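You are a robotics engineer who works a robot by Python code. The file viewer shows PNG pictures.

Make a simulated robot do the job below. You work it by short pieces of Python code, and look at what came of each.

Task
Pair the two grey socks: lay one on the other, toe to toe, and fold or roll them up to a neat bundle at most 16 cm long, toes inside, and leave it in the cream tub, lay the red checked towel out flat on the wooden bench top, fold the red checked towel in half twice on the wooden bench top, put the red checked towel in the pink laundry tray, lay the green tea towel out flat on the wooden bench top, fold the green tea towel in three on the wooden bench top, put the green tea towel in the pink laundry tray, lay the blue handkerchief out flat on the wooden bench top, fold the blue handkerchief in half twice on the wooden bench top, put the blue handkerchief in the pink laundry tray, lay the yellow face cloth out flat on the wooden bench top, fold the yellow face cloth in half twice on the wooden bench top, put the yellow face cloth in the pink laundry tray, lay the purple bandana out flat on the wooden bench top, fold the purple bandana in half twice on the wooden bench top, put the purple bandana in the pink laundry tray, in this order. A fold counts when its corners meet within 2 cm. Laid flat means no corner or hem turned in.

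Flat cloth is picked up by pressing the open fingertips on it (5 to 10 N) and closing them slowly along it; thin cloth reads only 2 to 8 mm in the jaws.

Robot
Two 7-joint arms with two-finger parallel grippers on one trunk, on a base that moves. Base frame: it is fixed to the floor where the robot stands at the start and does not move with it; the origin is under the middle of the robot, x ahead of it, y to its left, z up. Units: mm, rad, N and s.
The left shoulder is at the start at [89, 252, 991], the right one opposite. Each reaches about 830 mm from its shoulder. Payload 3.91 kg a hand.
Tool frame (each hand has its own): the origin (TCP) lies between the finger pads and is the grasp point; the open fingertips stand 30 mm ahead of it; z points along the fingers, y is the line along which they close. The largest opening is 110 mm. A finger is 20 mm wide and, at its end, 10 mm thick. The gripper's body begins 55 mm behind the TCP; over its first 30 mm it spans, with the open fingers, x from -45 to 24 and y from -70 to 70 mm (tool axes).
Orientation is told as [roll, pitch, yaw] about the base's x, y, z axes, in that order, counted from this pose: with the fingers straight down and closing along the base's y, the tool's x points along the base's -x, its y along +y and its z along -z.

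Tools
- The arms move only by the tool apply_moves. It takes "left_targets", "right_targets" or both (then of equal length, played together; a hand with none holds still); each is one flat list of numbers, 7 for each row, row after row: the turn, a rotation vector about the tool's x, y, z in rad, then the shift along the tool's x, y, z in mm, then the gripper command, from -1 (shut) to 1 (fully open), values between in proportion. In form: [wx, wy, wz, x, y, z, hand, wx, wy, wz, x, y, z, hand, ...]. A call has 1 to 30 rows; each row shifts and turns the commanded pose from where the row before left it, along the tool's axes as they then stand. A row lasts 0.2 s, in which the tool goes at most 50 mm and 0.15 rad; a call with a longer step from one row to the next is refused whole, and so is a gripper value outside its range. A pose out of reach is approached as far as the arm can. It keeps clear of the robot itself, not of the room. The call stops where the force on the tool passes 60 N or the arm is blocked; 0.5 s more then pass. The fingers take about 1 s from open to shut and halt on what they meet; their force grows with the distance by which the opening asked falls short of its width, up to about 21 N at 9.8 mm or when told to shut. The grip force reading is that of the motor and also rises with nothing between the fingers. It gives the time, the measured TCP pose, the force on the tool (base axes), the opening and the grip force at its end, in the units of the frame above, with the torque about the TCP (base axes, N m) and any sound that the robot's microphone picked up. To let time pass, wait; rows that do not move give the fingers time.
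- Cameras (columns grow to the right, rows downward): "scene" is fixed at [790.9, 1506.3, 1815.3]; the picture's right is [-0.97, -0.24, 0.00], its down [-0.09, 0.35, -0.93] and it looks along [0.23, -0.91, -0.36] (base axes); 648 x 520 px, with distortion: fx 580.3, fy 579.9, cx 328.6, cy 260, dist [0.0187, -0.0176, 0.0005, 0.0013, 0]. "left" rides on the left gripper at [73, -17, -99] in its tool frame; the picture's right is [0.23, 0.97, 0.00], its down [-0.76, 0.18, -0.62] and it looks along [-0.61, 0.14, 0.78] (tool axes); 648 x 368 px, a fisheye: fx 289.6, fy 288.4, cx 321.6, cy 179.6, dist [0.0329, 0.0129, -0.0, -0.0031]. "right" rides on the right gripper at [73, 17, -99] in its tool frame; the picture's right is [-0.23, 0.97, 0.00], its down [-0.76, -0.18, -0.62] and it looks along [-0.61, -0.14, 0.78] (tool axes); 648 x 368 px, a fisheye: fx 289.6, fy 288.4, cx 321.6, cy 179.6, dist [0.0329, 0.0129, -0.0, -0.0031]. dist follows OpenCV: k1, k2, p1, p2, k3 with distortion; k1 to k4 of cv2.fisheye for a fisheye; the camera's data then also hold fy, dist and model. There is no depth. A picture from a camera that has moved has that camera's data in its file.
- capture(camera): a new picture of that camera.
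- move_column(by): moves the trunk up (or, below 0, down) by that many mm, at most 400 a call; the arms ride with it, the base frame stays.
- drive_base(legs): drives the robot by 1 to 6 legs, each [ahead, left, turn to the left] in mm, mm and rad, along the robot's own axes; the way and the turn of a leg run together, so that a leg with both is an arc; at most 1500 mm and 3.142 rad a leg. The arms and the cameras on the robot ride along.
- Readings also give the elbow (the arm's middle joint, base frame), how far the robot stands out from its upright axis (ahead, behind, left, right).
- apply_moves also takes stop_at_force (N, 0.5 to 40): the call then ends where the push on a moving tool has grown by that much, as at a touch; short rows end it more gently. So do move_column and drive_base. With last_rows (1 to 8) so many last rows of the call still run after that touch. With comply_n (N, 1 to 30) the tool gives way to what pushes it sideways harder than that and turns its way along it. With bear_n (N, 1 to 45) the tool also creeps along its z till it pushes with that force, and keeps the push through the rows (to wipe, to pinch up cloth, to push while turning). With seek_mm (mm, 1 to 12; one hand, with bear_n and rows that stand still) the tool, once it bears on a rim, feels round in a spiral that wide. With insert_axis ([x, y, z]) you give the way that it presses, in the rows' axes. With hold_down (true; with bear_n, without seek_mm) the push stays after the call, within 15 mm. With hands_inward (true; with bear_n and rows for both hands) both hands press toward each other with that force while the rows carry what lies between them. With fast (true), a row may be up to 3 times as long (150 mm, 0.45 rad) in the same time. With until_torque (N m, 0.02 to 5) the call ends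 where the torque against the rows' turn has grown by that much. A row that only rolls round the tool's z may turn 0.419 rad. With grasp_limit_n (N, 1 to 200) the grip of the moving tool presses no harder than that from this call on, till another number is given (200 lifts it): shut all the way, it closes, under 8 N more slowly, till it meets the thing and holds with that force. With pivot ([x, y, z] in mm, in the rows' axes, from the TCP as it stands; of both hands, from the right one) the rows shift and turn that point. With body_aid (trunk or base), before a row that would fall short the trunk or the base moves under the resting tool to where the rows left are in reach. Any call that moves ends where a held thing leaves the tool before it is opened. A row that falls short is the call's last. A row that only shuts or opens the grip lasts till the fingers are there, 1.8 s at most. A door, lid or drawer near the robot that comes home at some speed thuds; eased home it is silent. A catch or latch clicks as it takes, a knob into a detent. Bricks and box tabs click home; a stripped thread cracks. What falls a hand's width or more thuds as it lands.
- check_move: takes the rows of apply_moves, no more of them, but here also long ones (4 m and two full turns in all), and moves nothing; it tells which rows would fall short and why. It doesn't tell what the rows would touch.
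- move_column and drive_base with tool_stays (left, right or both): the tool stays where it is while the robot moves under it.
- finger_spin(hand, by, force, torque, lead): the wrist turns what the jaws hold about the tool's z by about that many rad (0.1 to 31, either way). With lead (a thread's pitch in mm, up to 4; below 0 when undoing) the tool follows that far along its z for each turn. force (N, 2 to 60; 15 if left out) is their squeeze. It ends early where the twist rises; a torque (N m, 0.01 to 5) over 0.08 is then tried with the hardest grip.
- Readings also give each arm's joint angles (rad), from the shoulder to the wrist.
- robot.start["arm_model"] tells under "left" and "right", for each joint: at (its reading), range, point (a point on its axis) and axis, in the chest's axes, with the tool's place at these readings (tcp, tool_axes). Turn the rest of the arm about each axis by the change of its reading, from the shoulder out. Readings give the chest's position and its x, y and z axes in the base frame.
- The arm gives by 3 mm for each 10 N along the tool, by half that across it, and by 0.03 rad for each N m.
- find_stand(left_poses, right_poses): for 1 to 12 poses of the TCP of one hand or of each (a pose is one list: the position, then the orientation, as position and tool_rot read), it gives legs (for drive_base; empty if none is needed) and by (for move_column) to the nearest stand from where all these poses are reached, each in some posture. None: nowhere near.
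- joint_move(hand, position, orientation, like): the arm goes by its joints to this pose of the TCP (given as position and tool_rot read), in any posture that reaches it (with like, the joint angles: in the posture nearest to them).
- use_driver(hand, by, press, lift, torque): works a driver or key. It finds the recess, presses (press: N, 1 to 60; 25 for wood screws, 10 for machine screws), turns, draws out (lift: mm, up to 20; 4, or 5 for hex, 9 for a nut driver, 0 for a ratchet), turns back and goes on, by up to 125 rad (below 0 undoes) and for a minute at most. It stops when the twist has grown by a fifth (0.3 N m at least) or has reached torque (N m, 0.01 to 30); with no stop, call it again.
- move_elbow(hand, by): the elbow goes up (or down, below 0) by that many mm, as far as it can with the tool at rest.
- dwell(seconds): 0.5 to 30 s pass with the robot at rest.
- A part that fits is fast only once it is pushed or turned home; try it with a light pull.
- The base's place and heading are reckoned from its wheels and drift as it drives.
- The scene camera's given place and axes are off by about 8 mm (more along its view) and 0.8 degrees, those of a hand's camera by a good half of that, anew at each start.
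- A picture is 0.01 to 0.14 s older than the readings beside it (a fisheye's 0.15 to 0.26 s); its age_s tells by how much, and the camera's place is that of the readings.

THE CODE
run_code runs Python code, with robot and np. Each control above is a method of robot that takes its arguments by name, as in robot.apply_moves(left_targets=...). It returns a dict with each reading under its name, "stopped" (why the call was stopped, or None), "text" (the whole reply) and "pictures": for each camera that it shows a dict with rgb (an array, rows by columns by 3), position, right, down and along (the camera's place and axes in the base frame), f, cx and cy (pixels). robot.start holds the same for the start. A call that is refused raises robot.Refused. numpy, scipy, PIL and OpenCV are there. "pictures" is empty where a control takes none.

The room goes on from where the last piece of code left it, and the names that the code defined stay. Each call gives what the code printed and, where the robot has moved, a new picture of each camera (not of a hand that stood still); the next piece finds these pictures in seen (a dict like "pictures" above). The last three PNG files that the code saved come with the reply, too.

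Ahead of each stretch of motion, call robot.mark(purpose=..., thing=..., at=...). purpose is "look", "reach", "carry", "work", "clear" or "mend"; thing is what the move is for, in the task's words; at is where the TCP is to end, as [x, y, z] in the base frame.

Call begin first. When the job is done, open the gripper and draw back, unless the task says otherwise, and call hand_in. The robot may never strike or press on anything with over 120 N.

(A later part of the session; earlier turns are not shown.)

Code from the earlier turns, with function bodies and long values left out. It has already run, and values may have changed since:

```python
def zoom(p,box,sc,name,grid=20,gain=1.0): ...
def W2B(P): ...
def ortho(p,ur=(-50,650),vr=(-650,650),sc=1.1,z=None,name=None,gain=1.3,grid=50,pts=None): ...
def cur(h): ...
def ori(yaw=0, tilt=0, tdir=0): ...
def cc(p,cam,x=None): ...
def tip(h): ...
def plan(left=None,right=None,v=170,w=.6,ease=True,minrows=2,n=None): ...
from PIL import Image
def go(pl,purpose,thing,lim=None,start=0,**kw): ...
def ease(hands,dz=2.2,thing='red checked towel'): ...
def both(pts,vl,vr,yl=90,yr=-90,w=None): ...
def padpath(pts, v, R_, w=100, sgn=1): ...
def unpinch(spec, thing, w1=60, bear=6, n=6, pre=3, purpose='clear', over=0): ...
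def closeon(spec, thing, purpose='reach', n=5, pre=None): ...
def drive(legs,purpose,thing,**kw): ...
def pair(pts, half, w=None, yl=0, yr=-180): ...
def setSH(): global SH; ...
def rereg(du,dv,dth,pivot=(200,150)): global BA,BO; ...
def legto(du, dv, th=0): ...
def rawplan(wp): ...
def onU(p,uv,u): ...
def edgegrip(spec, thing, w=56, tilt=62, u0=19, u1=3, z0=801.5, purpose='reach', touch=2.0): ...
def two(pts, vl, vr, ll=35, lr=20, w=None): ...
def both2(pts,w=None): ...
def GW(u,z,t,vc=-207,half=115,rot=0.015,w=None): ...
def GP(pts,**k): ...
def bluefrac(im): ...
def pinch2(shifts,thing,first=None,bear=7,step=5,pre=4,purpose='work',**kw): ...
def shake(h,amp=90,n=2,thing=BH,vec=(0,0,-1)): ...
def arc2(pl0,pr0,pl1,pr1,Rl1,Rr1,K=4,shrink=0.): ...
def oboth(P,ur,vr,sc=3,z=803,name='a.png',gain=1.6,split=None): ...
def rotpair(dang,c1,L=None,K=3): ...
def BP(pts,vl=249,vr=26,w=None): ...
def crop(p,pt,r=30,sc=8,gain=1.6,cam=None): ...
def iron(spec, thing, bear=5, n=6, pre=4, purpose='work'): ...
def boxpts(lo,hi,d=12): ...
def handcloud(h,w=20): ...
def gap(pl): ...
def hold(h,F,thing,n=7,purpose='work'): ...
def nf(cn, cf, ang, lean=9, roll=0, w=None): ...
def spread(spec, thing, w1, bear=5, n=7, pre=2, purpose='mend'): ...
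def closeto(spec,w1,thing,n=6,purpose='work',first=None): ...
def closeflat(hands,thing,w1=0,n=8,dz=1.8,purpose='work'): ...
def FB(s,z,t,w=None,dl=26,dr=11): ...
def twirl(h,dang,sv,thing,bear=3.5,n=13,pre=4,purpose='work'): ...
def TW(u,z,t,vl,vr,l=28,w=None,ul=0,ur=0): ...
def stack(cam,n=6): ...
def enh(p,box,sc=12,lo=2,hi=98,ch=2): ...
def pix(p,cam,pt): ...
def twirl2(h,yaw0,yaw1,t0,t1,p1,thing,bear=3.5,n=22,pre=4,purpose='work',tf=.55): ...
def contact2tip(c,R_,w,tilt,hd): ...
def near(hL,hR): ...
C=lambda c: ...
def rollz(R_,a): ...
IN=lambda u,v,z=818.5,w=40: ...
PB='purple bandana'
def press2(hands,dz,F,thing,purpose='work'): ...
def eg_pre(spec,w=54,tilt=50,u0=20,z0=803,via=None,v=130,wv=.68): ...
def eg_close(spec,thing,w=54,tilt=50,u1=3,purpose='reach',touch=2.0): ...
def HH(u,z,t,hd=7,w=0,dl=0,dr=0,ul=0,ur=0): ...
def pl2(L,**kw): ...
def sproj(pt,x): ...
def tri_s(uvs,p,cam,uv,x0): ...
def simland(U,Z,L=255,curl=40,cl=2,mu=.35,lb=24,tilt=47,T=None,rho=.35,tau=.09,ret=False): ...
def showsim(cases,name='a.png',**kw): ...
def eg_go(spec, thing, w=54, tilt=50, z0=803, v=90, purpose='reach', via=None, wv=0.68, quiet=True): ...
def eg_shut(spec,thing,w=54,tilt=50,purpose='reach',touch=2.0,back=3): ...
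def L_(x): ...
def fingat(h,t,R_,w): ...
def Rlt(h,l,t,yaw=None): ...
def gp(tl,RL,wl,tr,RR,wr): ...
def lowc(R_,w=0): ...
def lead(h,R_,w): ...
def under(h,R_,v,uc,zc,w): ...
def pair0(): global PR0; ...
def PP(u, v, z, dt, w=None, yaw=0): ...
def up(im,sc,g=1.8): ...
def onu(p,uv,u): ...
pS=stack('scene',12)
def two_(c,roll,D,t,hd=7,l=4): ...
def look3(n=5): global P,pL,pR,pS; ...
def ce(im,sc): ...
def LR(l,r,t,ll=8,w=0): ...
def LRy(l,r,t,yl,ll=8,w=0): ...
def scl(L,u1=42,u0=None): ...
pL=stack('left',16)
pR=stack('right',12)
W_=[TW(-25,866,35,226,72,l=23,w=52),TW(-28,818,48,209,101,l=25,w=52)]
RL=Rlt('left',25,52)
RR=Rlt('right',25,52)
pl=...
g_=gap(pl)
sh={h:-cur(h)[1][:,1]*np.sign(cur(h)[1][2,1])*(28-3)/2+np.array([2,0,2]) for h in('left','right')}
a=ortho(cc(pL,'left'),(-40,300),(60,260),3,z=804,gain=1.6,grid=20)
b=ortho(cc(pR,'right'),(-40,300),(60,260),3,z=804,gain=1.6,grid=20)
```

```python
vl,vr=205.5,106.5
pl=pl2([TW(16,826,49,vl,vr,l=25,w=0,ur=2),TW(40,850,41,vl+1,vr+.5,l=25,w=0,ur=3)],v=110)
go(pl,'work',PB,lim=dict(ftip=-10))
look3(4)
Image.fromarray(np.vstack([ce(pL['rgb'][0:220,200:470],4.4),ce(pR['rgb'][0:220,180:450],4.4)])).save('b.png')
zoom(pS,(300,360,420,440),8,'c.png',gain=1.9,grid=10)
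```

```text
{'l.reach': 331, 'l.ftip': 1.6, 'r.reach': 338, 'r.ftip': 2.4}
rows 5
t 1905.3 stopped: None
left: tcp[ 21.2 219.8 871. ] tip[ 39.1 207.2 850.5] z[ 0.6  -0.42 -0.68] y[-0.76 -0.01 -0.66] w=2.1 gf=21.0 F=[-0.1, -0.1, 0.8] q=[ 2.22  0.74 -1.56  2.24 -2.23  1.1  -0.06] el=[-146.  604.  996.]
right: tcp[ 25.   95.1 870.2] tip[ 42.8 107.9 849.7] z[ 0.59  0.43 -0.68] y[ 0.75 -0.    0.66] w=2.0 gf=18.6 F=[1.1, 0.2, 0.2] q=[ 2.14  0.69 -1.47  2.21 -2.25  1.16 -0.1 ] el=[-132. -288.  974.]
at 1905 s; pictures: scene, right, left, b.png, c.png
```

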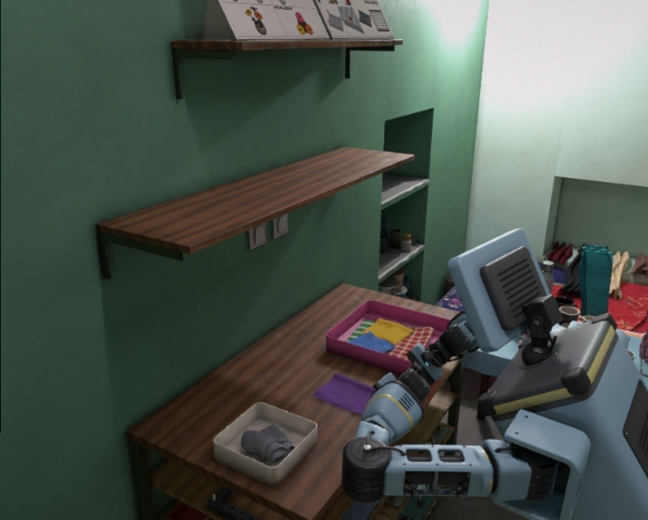

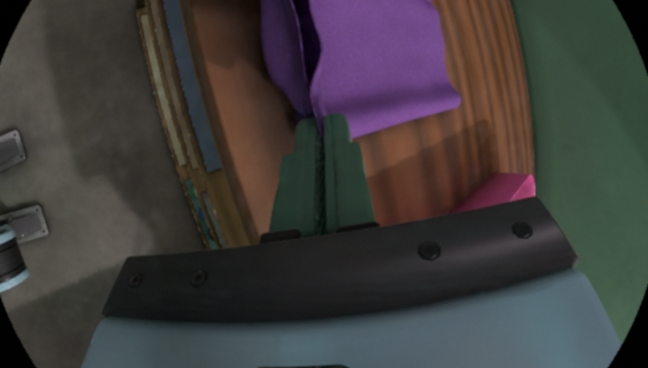

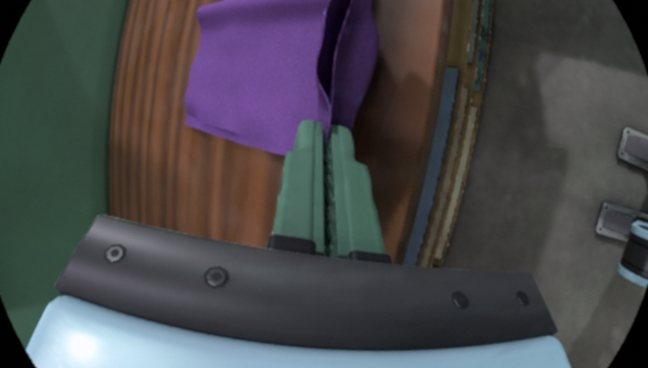

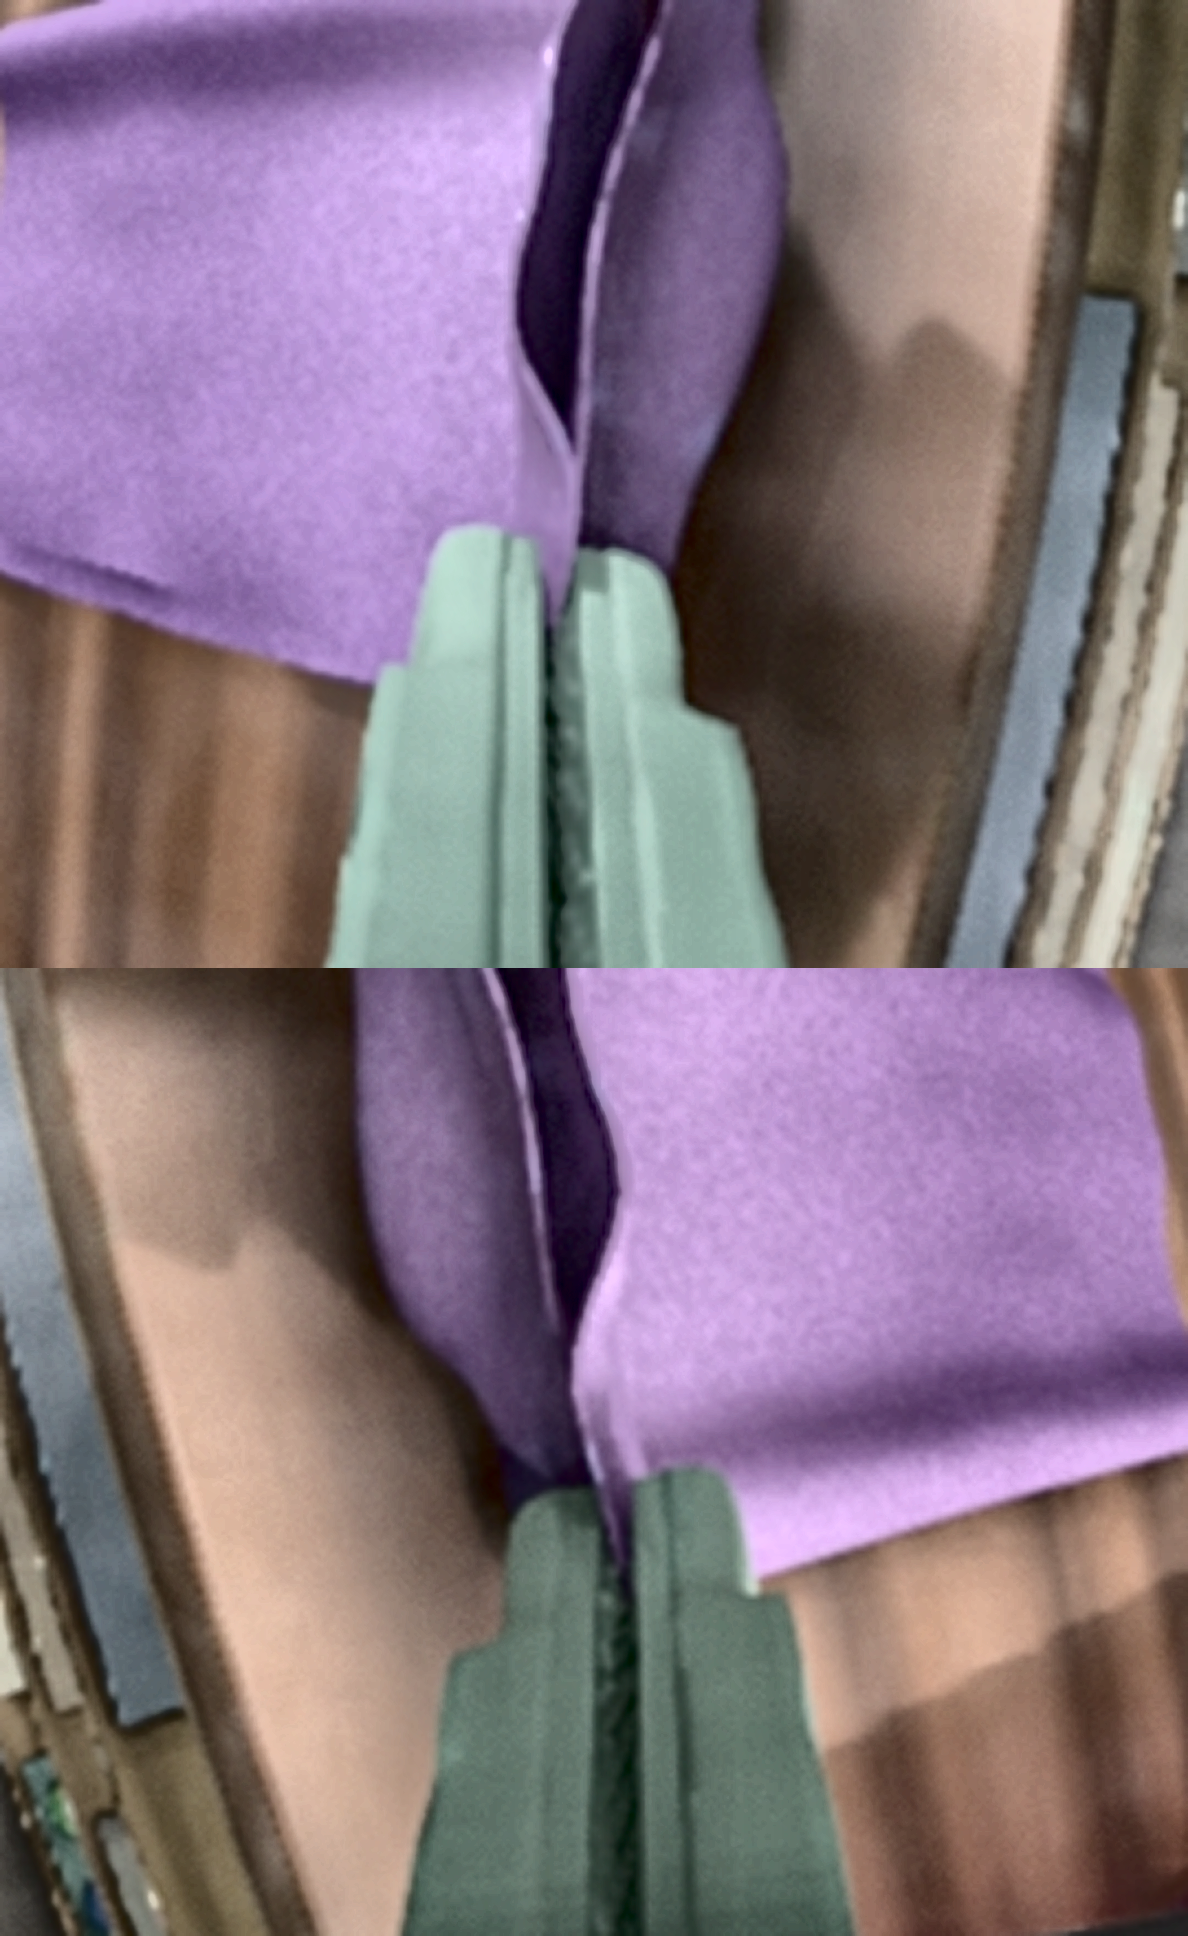

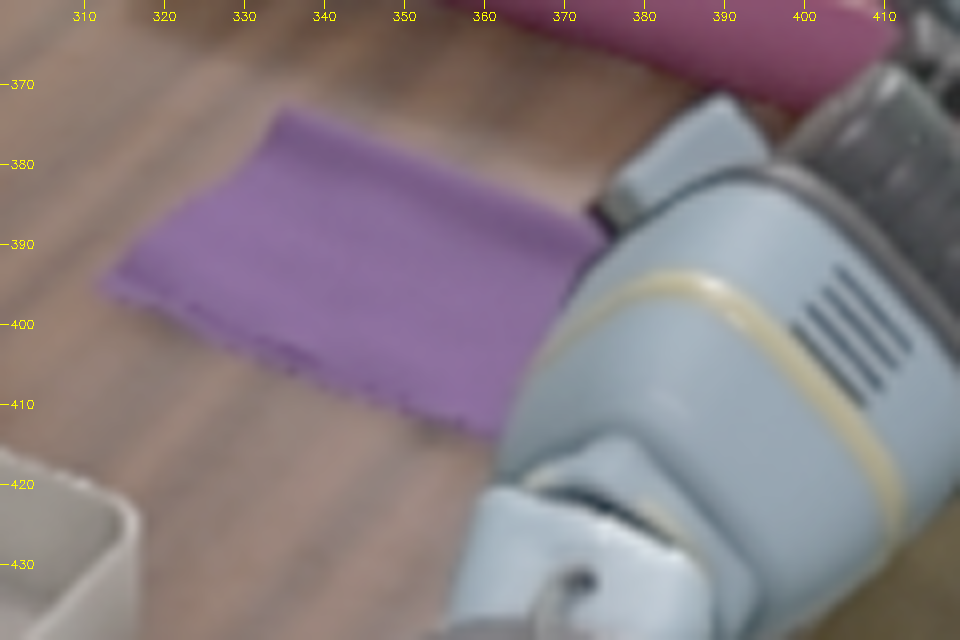

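```python
vl,vr=209,108
pl=pl2([TW(76,881,29,vl-1,vr,l=25,w=0,ur=3),TW(110,897,15,vl,vr+1,l=25,w=0,ur=4)],v=120)
print(gap(pl));go(pl,'work',PB,quiet=True)
drive([legto(-104,0)],'work',PB,tool_stays='both')
look3(5)
a=ortho(cc(pL,'left'),(60,300),(60,260),4,z=804,gain=1.6,grid=20);b=ortho(cc(pR,'right'),(60,300),(60,260),4,z=804,gain=1.6,grid=20)
Image.fromarray(np.hstack([a,b])).save('a.png')
Image.fromarray(np.vstack([up(pL['rgb'][:240,140:520],3,1.6),up(pR['rgb'][:240,140:520],3,1.6)])).save('b.png')
print(W2B(cc(pL,'left')['position']).round(),W2B(cc(pR,'right')['position']).round())
```

```text
[20, 21, 21, 21, 21, 21]
{'l.reach': 485, 'l.ftip': 44.8, 'r.reach': 492, 'r.ftip': 44.2}
base offset [-101.6   -1.7] heading 0.001 dz -3
t 1910.0 stopped: None
left: tcp[104.5 220.8 924. ] tip[111.5 208.1 897.8] z[ 0.23 -0.42 -0.87] y[-0.97  0.   -0.26] w=2.1 gf=21.0 F=[-0.2, 0.5, 0.1] q=[ 2.38  0.7  -1.45  2.05 -1.5   1.23 -0.24] el=[ -27.  593. 1040.]
right: tcp[108.3  95.6 922.1] tip[115.3 108.2 895.8] z[ 0.23  0.42 -0.88] y[0.97 0.   0.26] w=2.0 gf=18.4 F=[0.5, -0.3, 0.7] q=[ 2.28  0.64 -1.34  2.02 -1.57  1.31 -0.21] el=[ -11. -277. 1018.]
[  91.  193. 1039.] [  93.  119. 1041.]
at 1910 s; pictures: scene, right, left, a.png, b.png
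```

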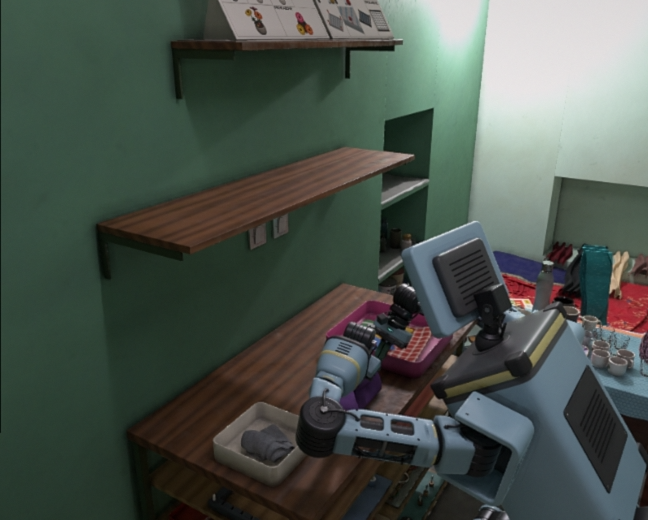

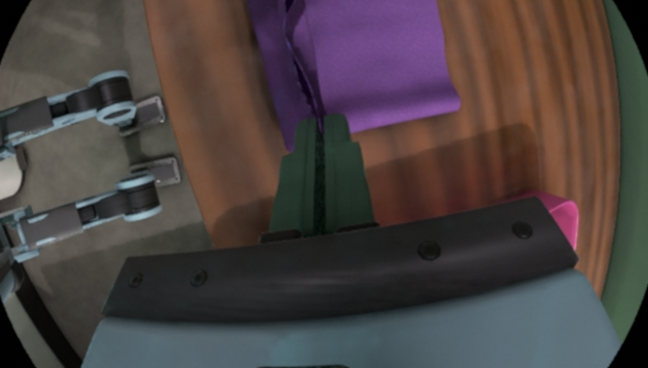

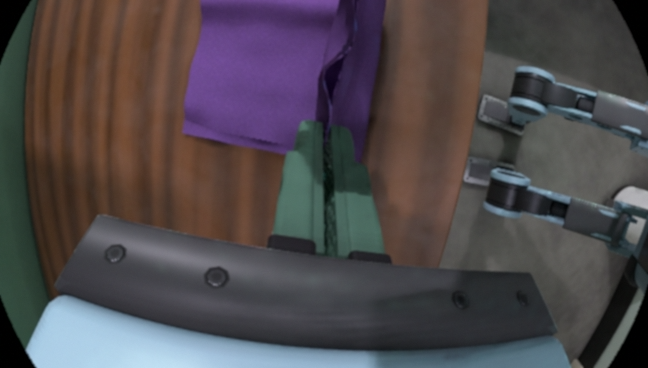

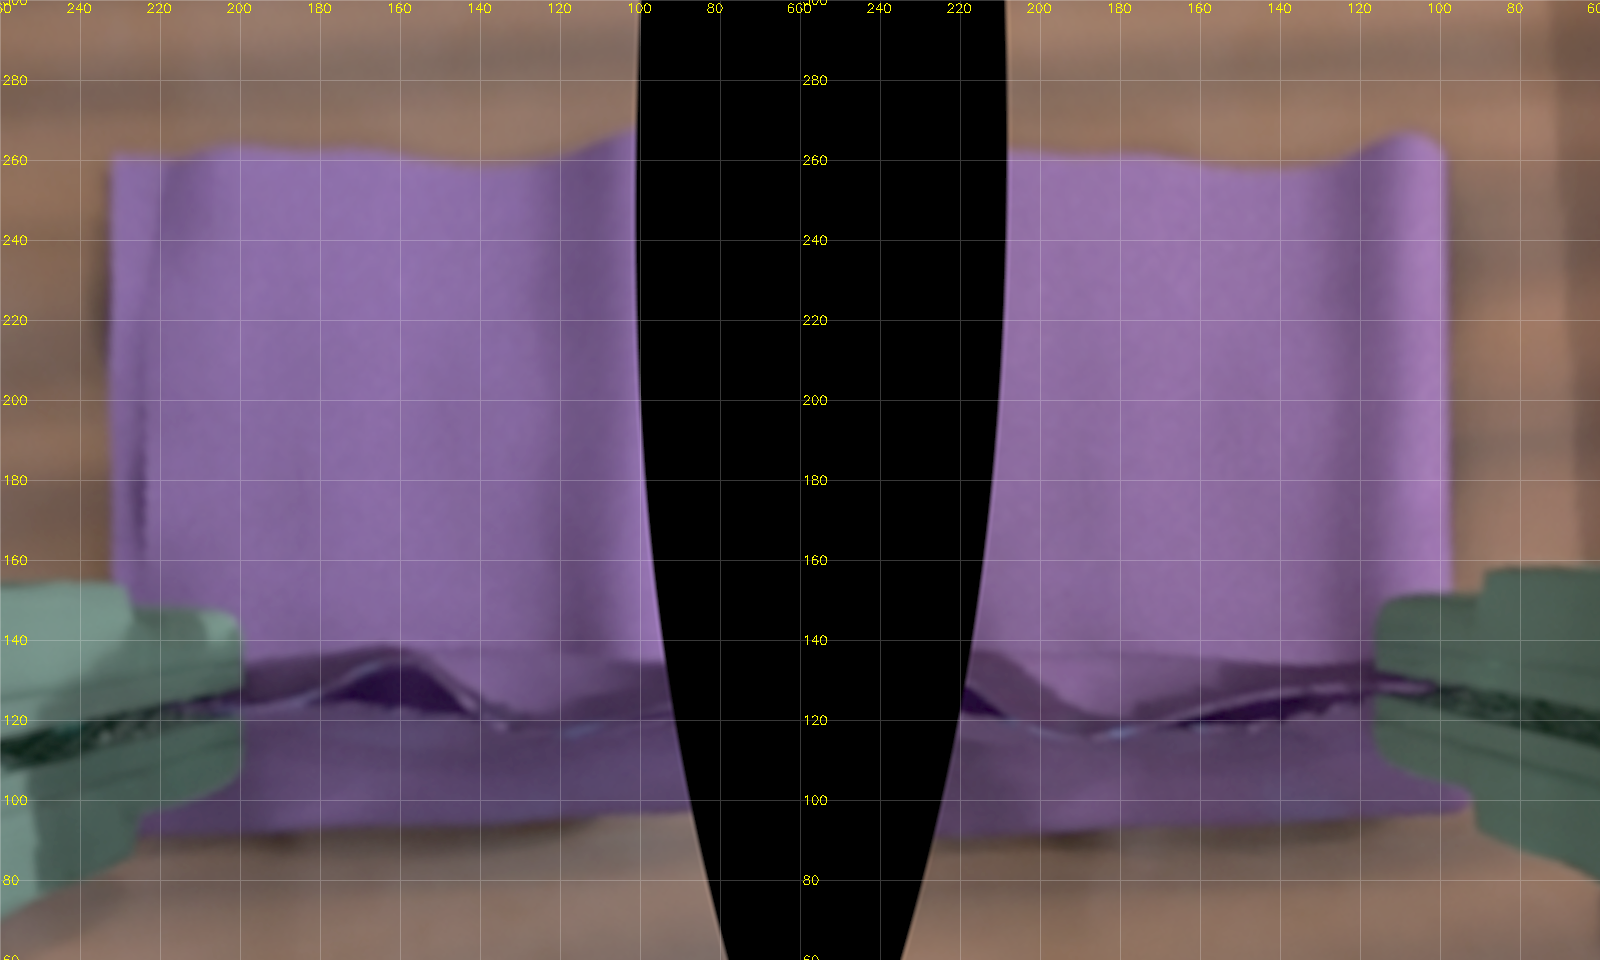

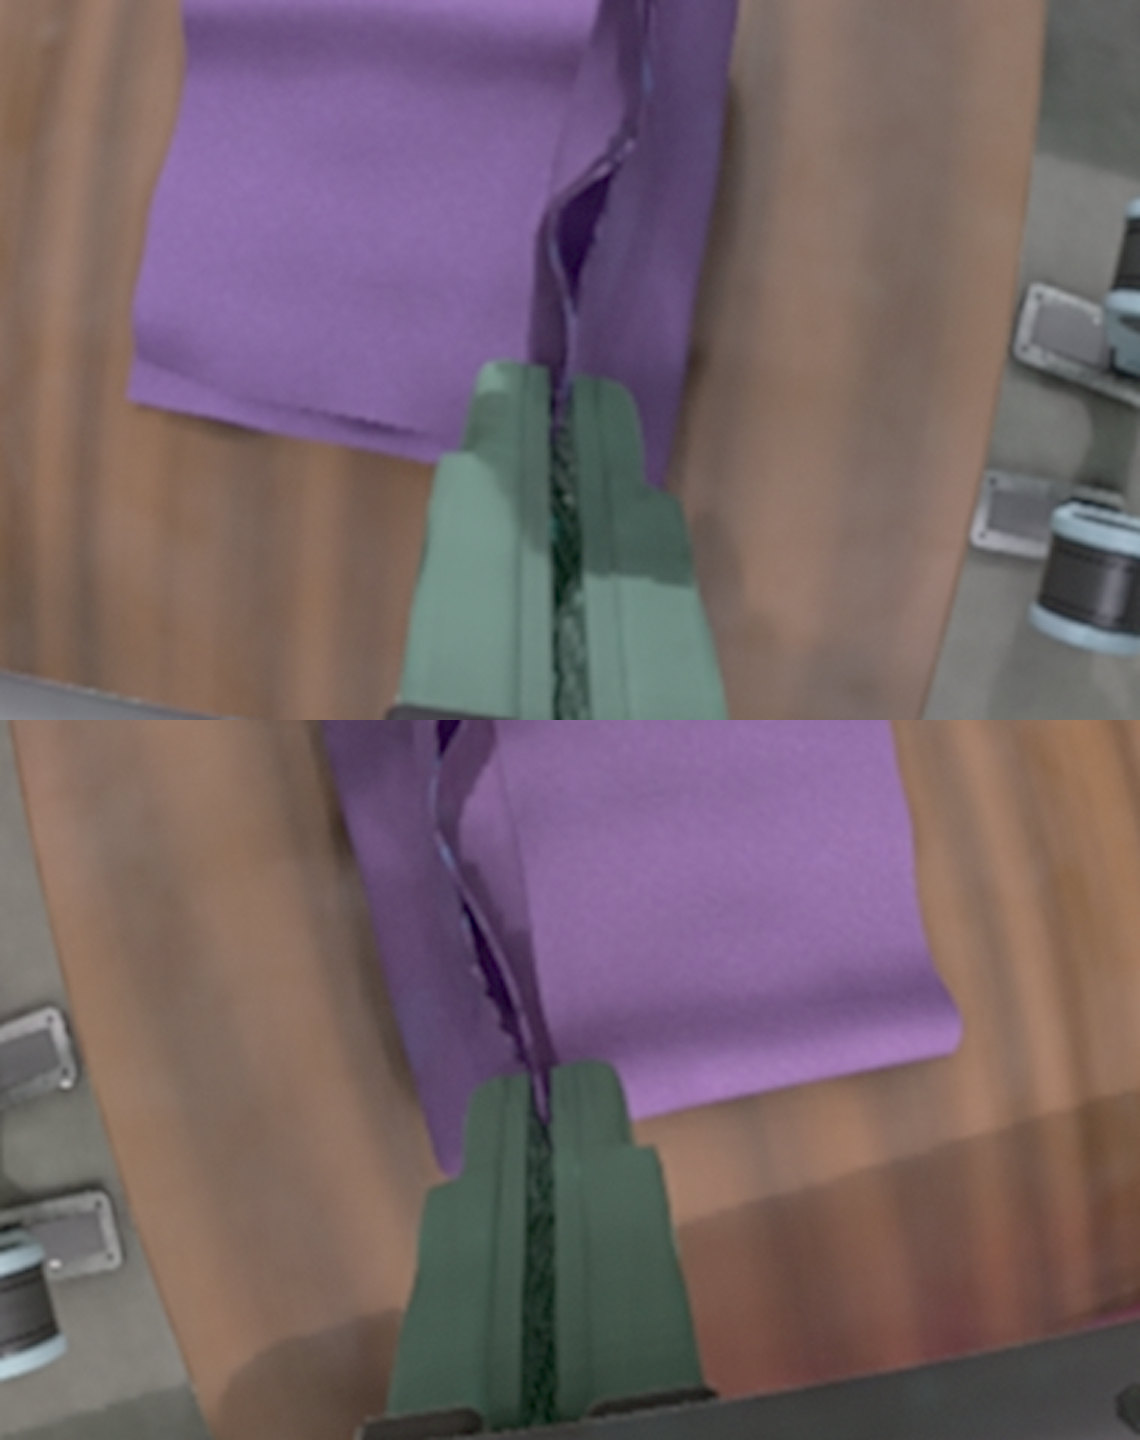

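```python
VL,VR=211,111
pl=pl2([TW(143,892,4,VL-1,VR-1,l=25,w=0,ur=2),TW(180,865,-9,VL,VR,l=25,w=0,ur=0),TW(208,838,-19,VL,VR,l=25,w=0,ur=-1)],v=100,w=.6)
print(gap(pl));go(pl,'work',PB)
look3(5)
a=ortho(cc(pL,'left'),(80,300),(60,260),4,z=804,gain=1.6,grid=20);b=ortho(cc(pR,'right'),(80,300),(60,260),4,z=804,gain=1.6,grid=20)
Image.fromarray(np.hstack([a,b])).save('a.png')
Image.fromarray(np.vstack([up(pL['rgb'][:240,140:560],2.8,1.6),up(pR['rgb'][:240,100:520],2.8,1.6)])).save('b.png')
print(W2B(cc(pL,'left')['position']).round(),W2B(cc(pR,'right')['position']).round())
zoom(pS,(290,350,400,430),8,'c.png',gain=1.9,grid=10)
```

```text
[21, 21, 21, 21, 21, 21, 21, 21]
{'l.reach': 573, 'l.ftip': 29.7, 'l.tub': 56, 'r.reach': 576, 'r.ftip': 29.7, 'r.trayL': 51}
rows 8
t 1912.7 stopped: None
left: tcp[216.6 224.2 865. ] tip[207.9 211.5 839.3] z[-0.29 -0.42 -0.86] y[-0.95  0.    0.32] w=2.1 gf=21.1 F=[-0.6, -0.6, 0.6] q=[ 2.21  0.35 -1.45  1.1  -1.09  1.6  -0.72] el=[ 27. 488. 995.]
right: tcp[215.7  98.9 863.4] tip[206.8 111.6 837.7] z[-0.3   0.42 -0.86] y[ 0.95  0.01 -0.33] w=2.0 gf=18.5 F=[0.9, 0.0, 0.1] q=[ 2.16  0.3  -1.35  1.08 -1.17  1.63 -0.67] el=[  34. -172.  978.]
[270. 197. 967.] [270. 121. 972.]
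at 1913 s; pictures: scene, right, left, a.png, b.png, c.png
```

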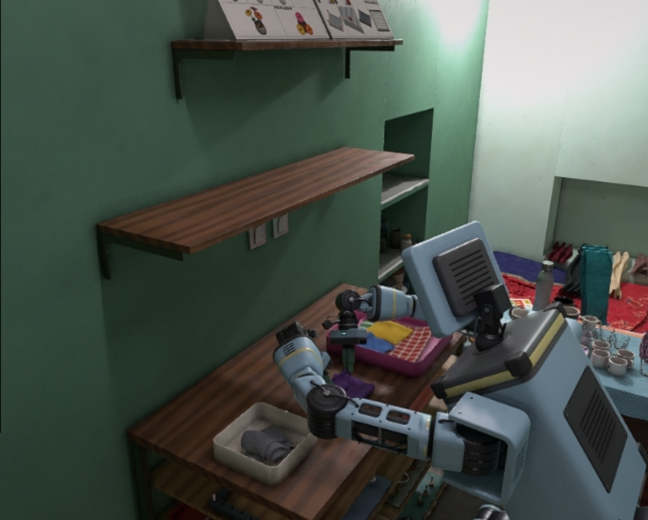

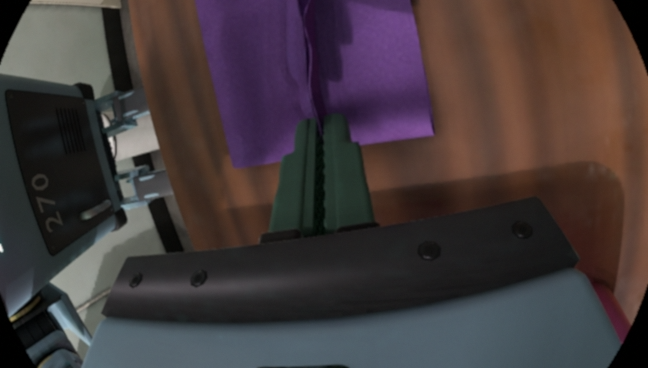

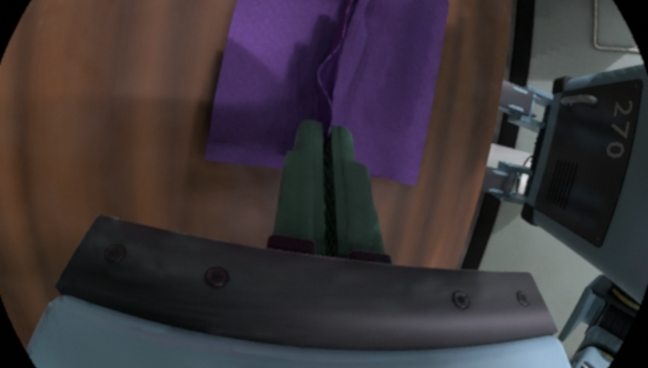

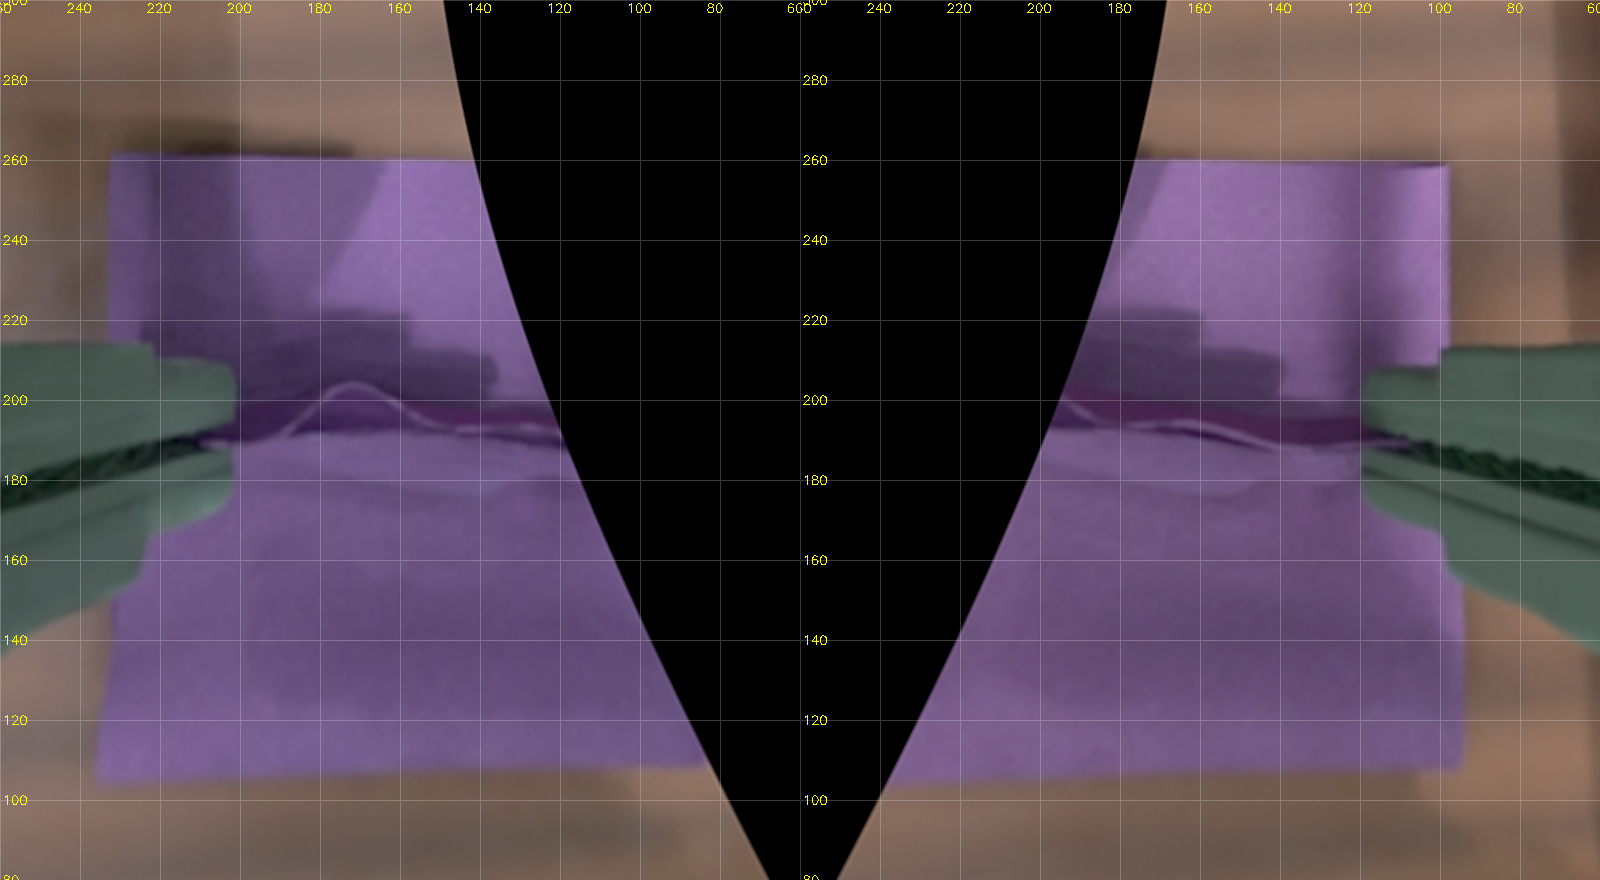

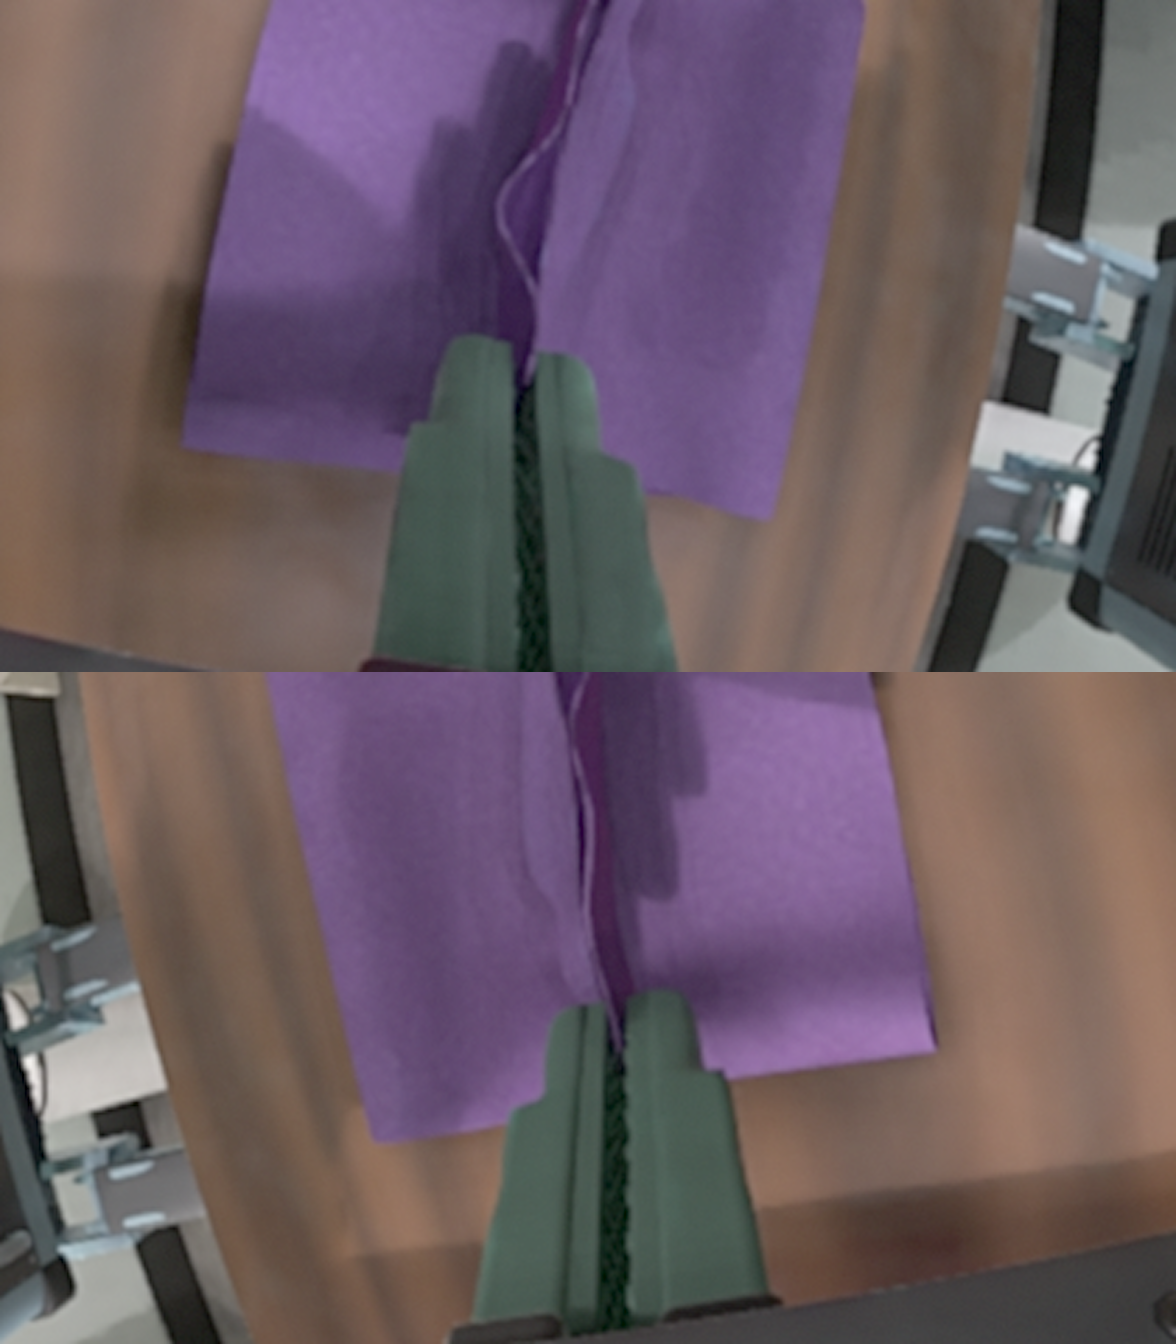

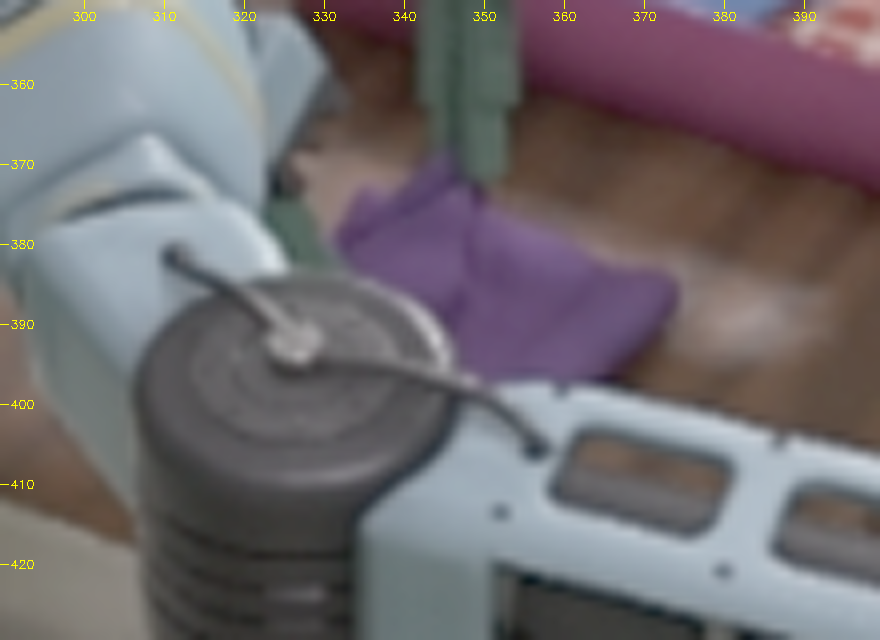

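```python
pl=pl2([TW(223,837,-21,VL,VR,l=25,w=0,ur=-1),TW(234,826,-22,VL,VR,l=25,w=0,ur=-2)],v=55,w=.6)
go(pl,'work',PB)
look3(5)
a=ortho(cc(pL,'left'),(80,300),(60,260),4,z=804,gain=1.6,grid=20);b=ortho(cc(pR,'right'),(80,300),(60,260),4,z=804,gain=1.6,grid=20)
Image.fromarray(np.hstack([a,b])).save('a.png')
Image.fromarray(np.vstack([up(pL['rgb'][:240,140:560],2.8,1.6),up(pR['rgb'][:240,100:520],2.8,1.6)])).save('b.png')
print(W2B(cc(pL,'left')['position']).round(),W2B(cc(pR,'right')['position']).round())
zoom(pS,(290,350,400,430),8,'c.png',gain=1.9,grid=10)
```

```text
{'l.reach': 607, 'l.bench': 53, 'l.ftip': 17.3, 'l.tub': 46, 'r.reach': 609, 'r.bench': 53, 'r.ftip': 17.3, 'r.trayL': 43}
rows 5
t 1914.0 stopped: None
left: tcp[244.1 221.6 849.4] tip[233.9 209.  824.2] z[-0.34 -0.42 -0.84] y[-0.93 -0.    0.38] w=2.1 gf=20.9 F=[1.4, 0.2, 0.2] q=[ 2.2   0.21 -1.46  0.79 -1.08  1.69 -0.85] el=[ 37. 444. 990.]
right: tcp[243.7  97.4 851.3] tip[233.6 110.  826. ] z[-0.34  0.42 -0.84] y[ 0.93 -0.   -0.37] w=2.0 gf=18.7 F=[-0.1, 0.7, -0.8] q=[ 2.16  0.18 -1.36  0.8  -1.17  1.7  -0.8 ] el=[  41. -133.  980.]
[304. 195. 949.] [302. 120. 957.]
at 1914 s; pictures: scene, right, left, a.png, b.png, c.png
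```

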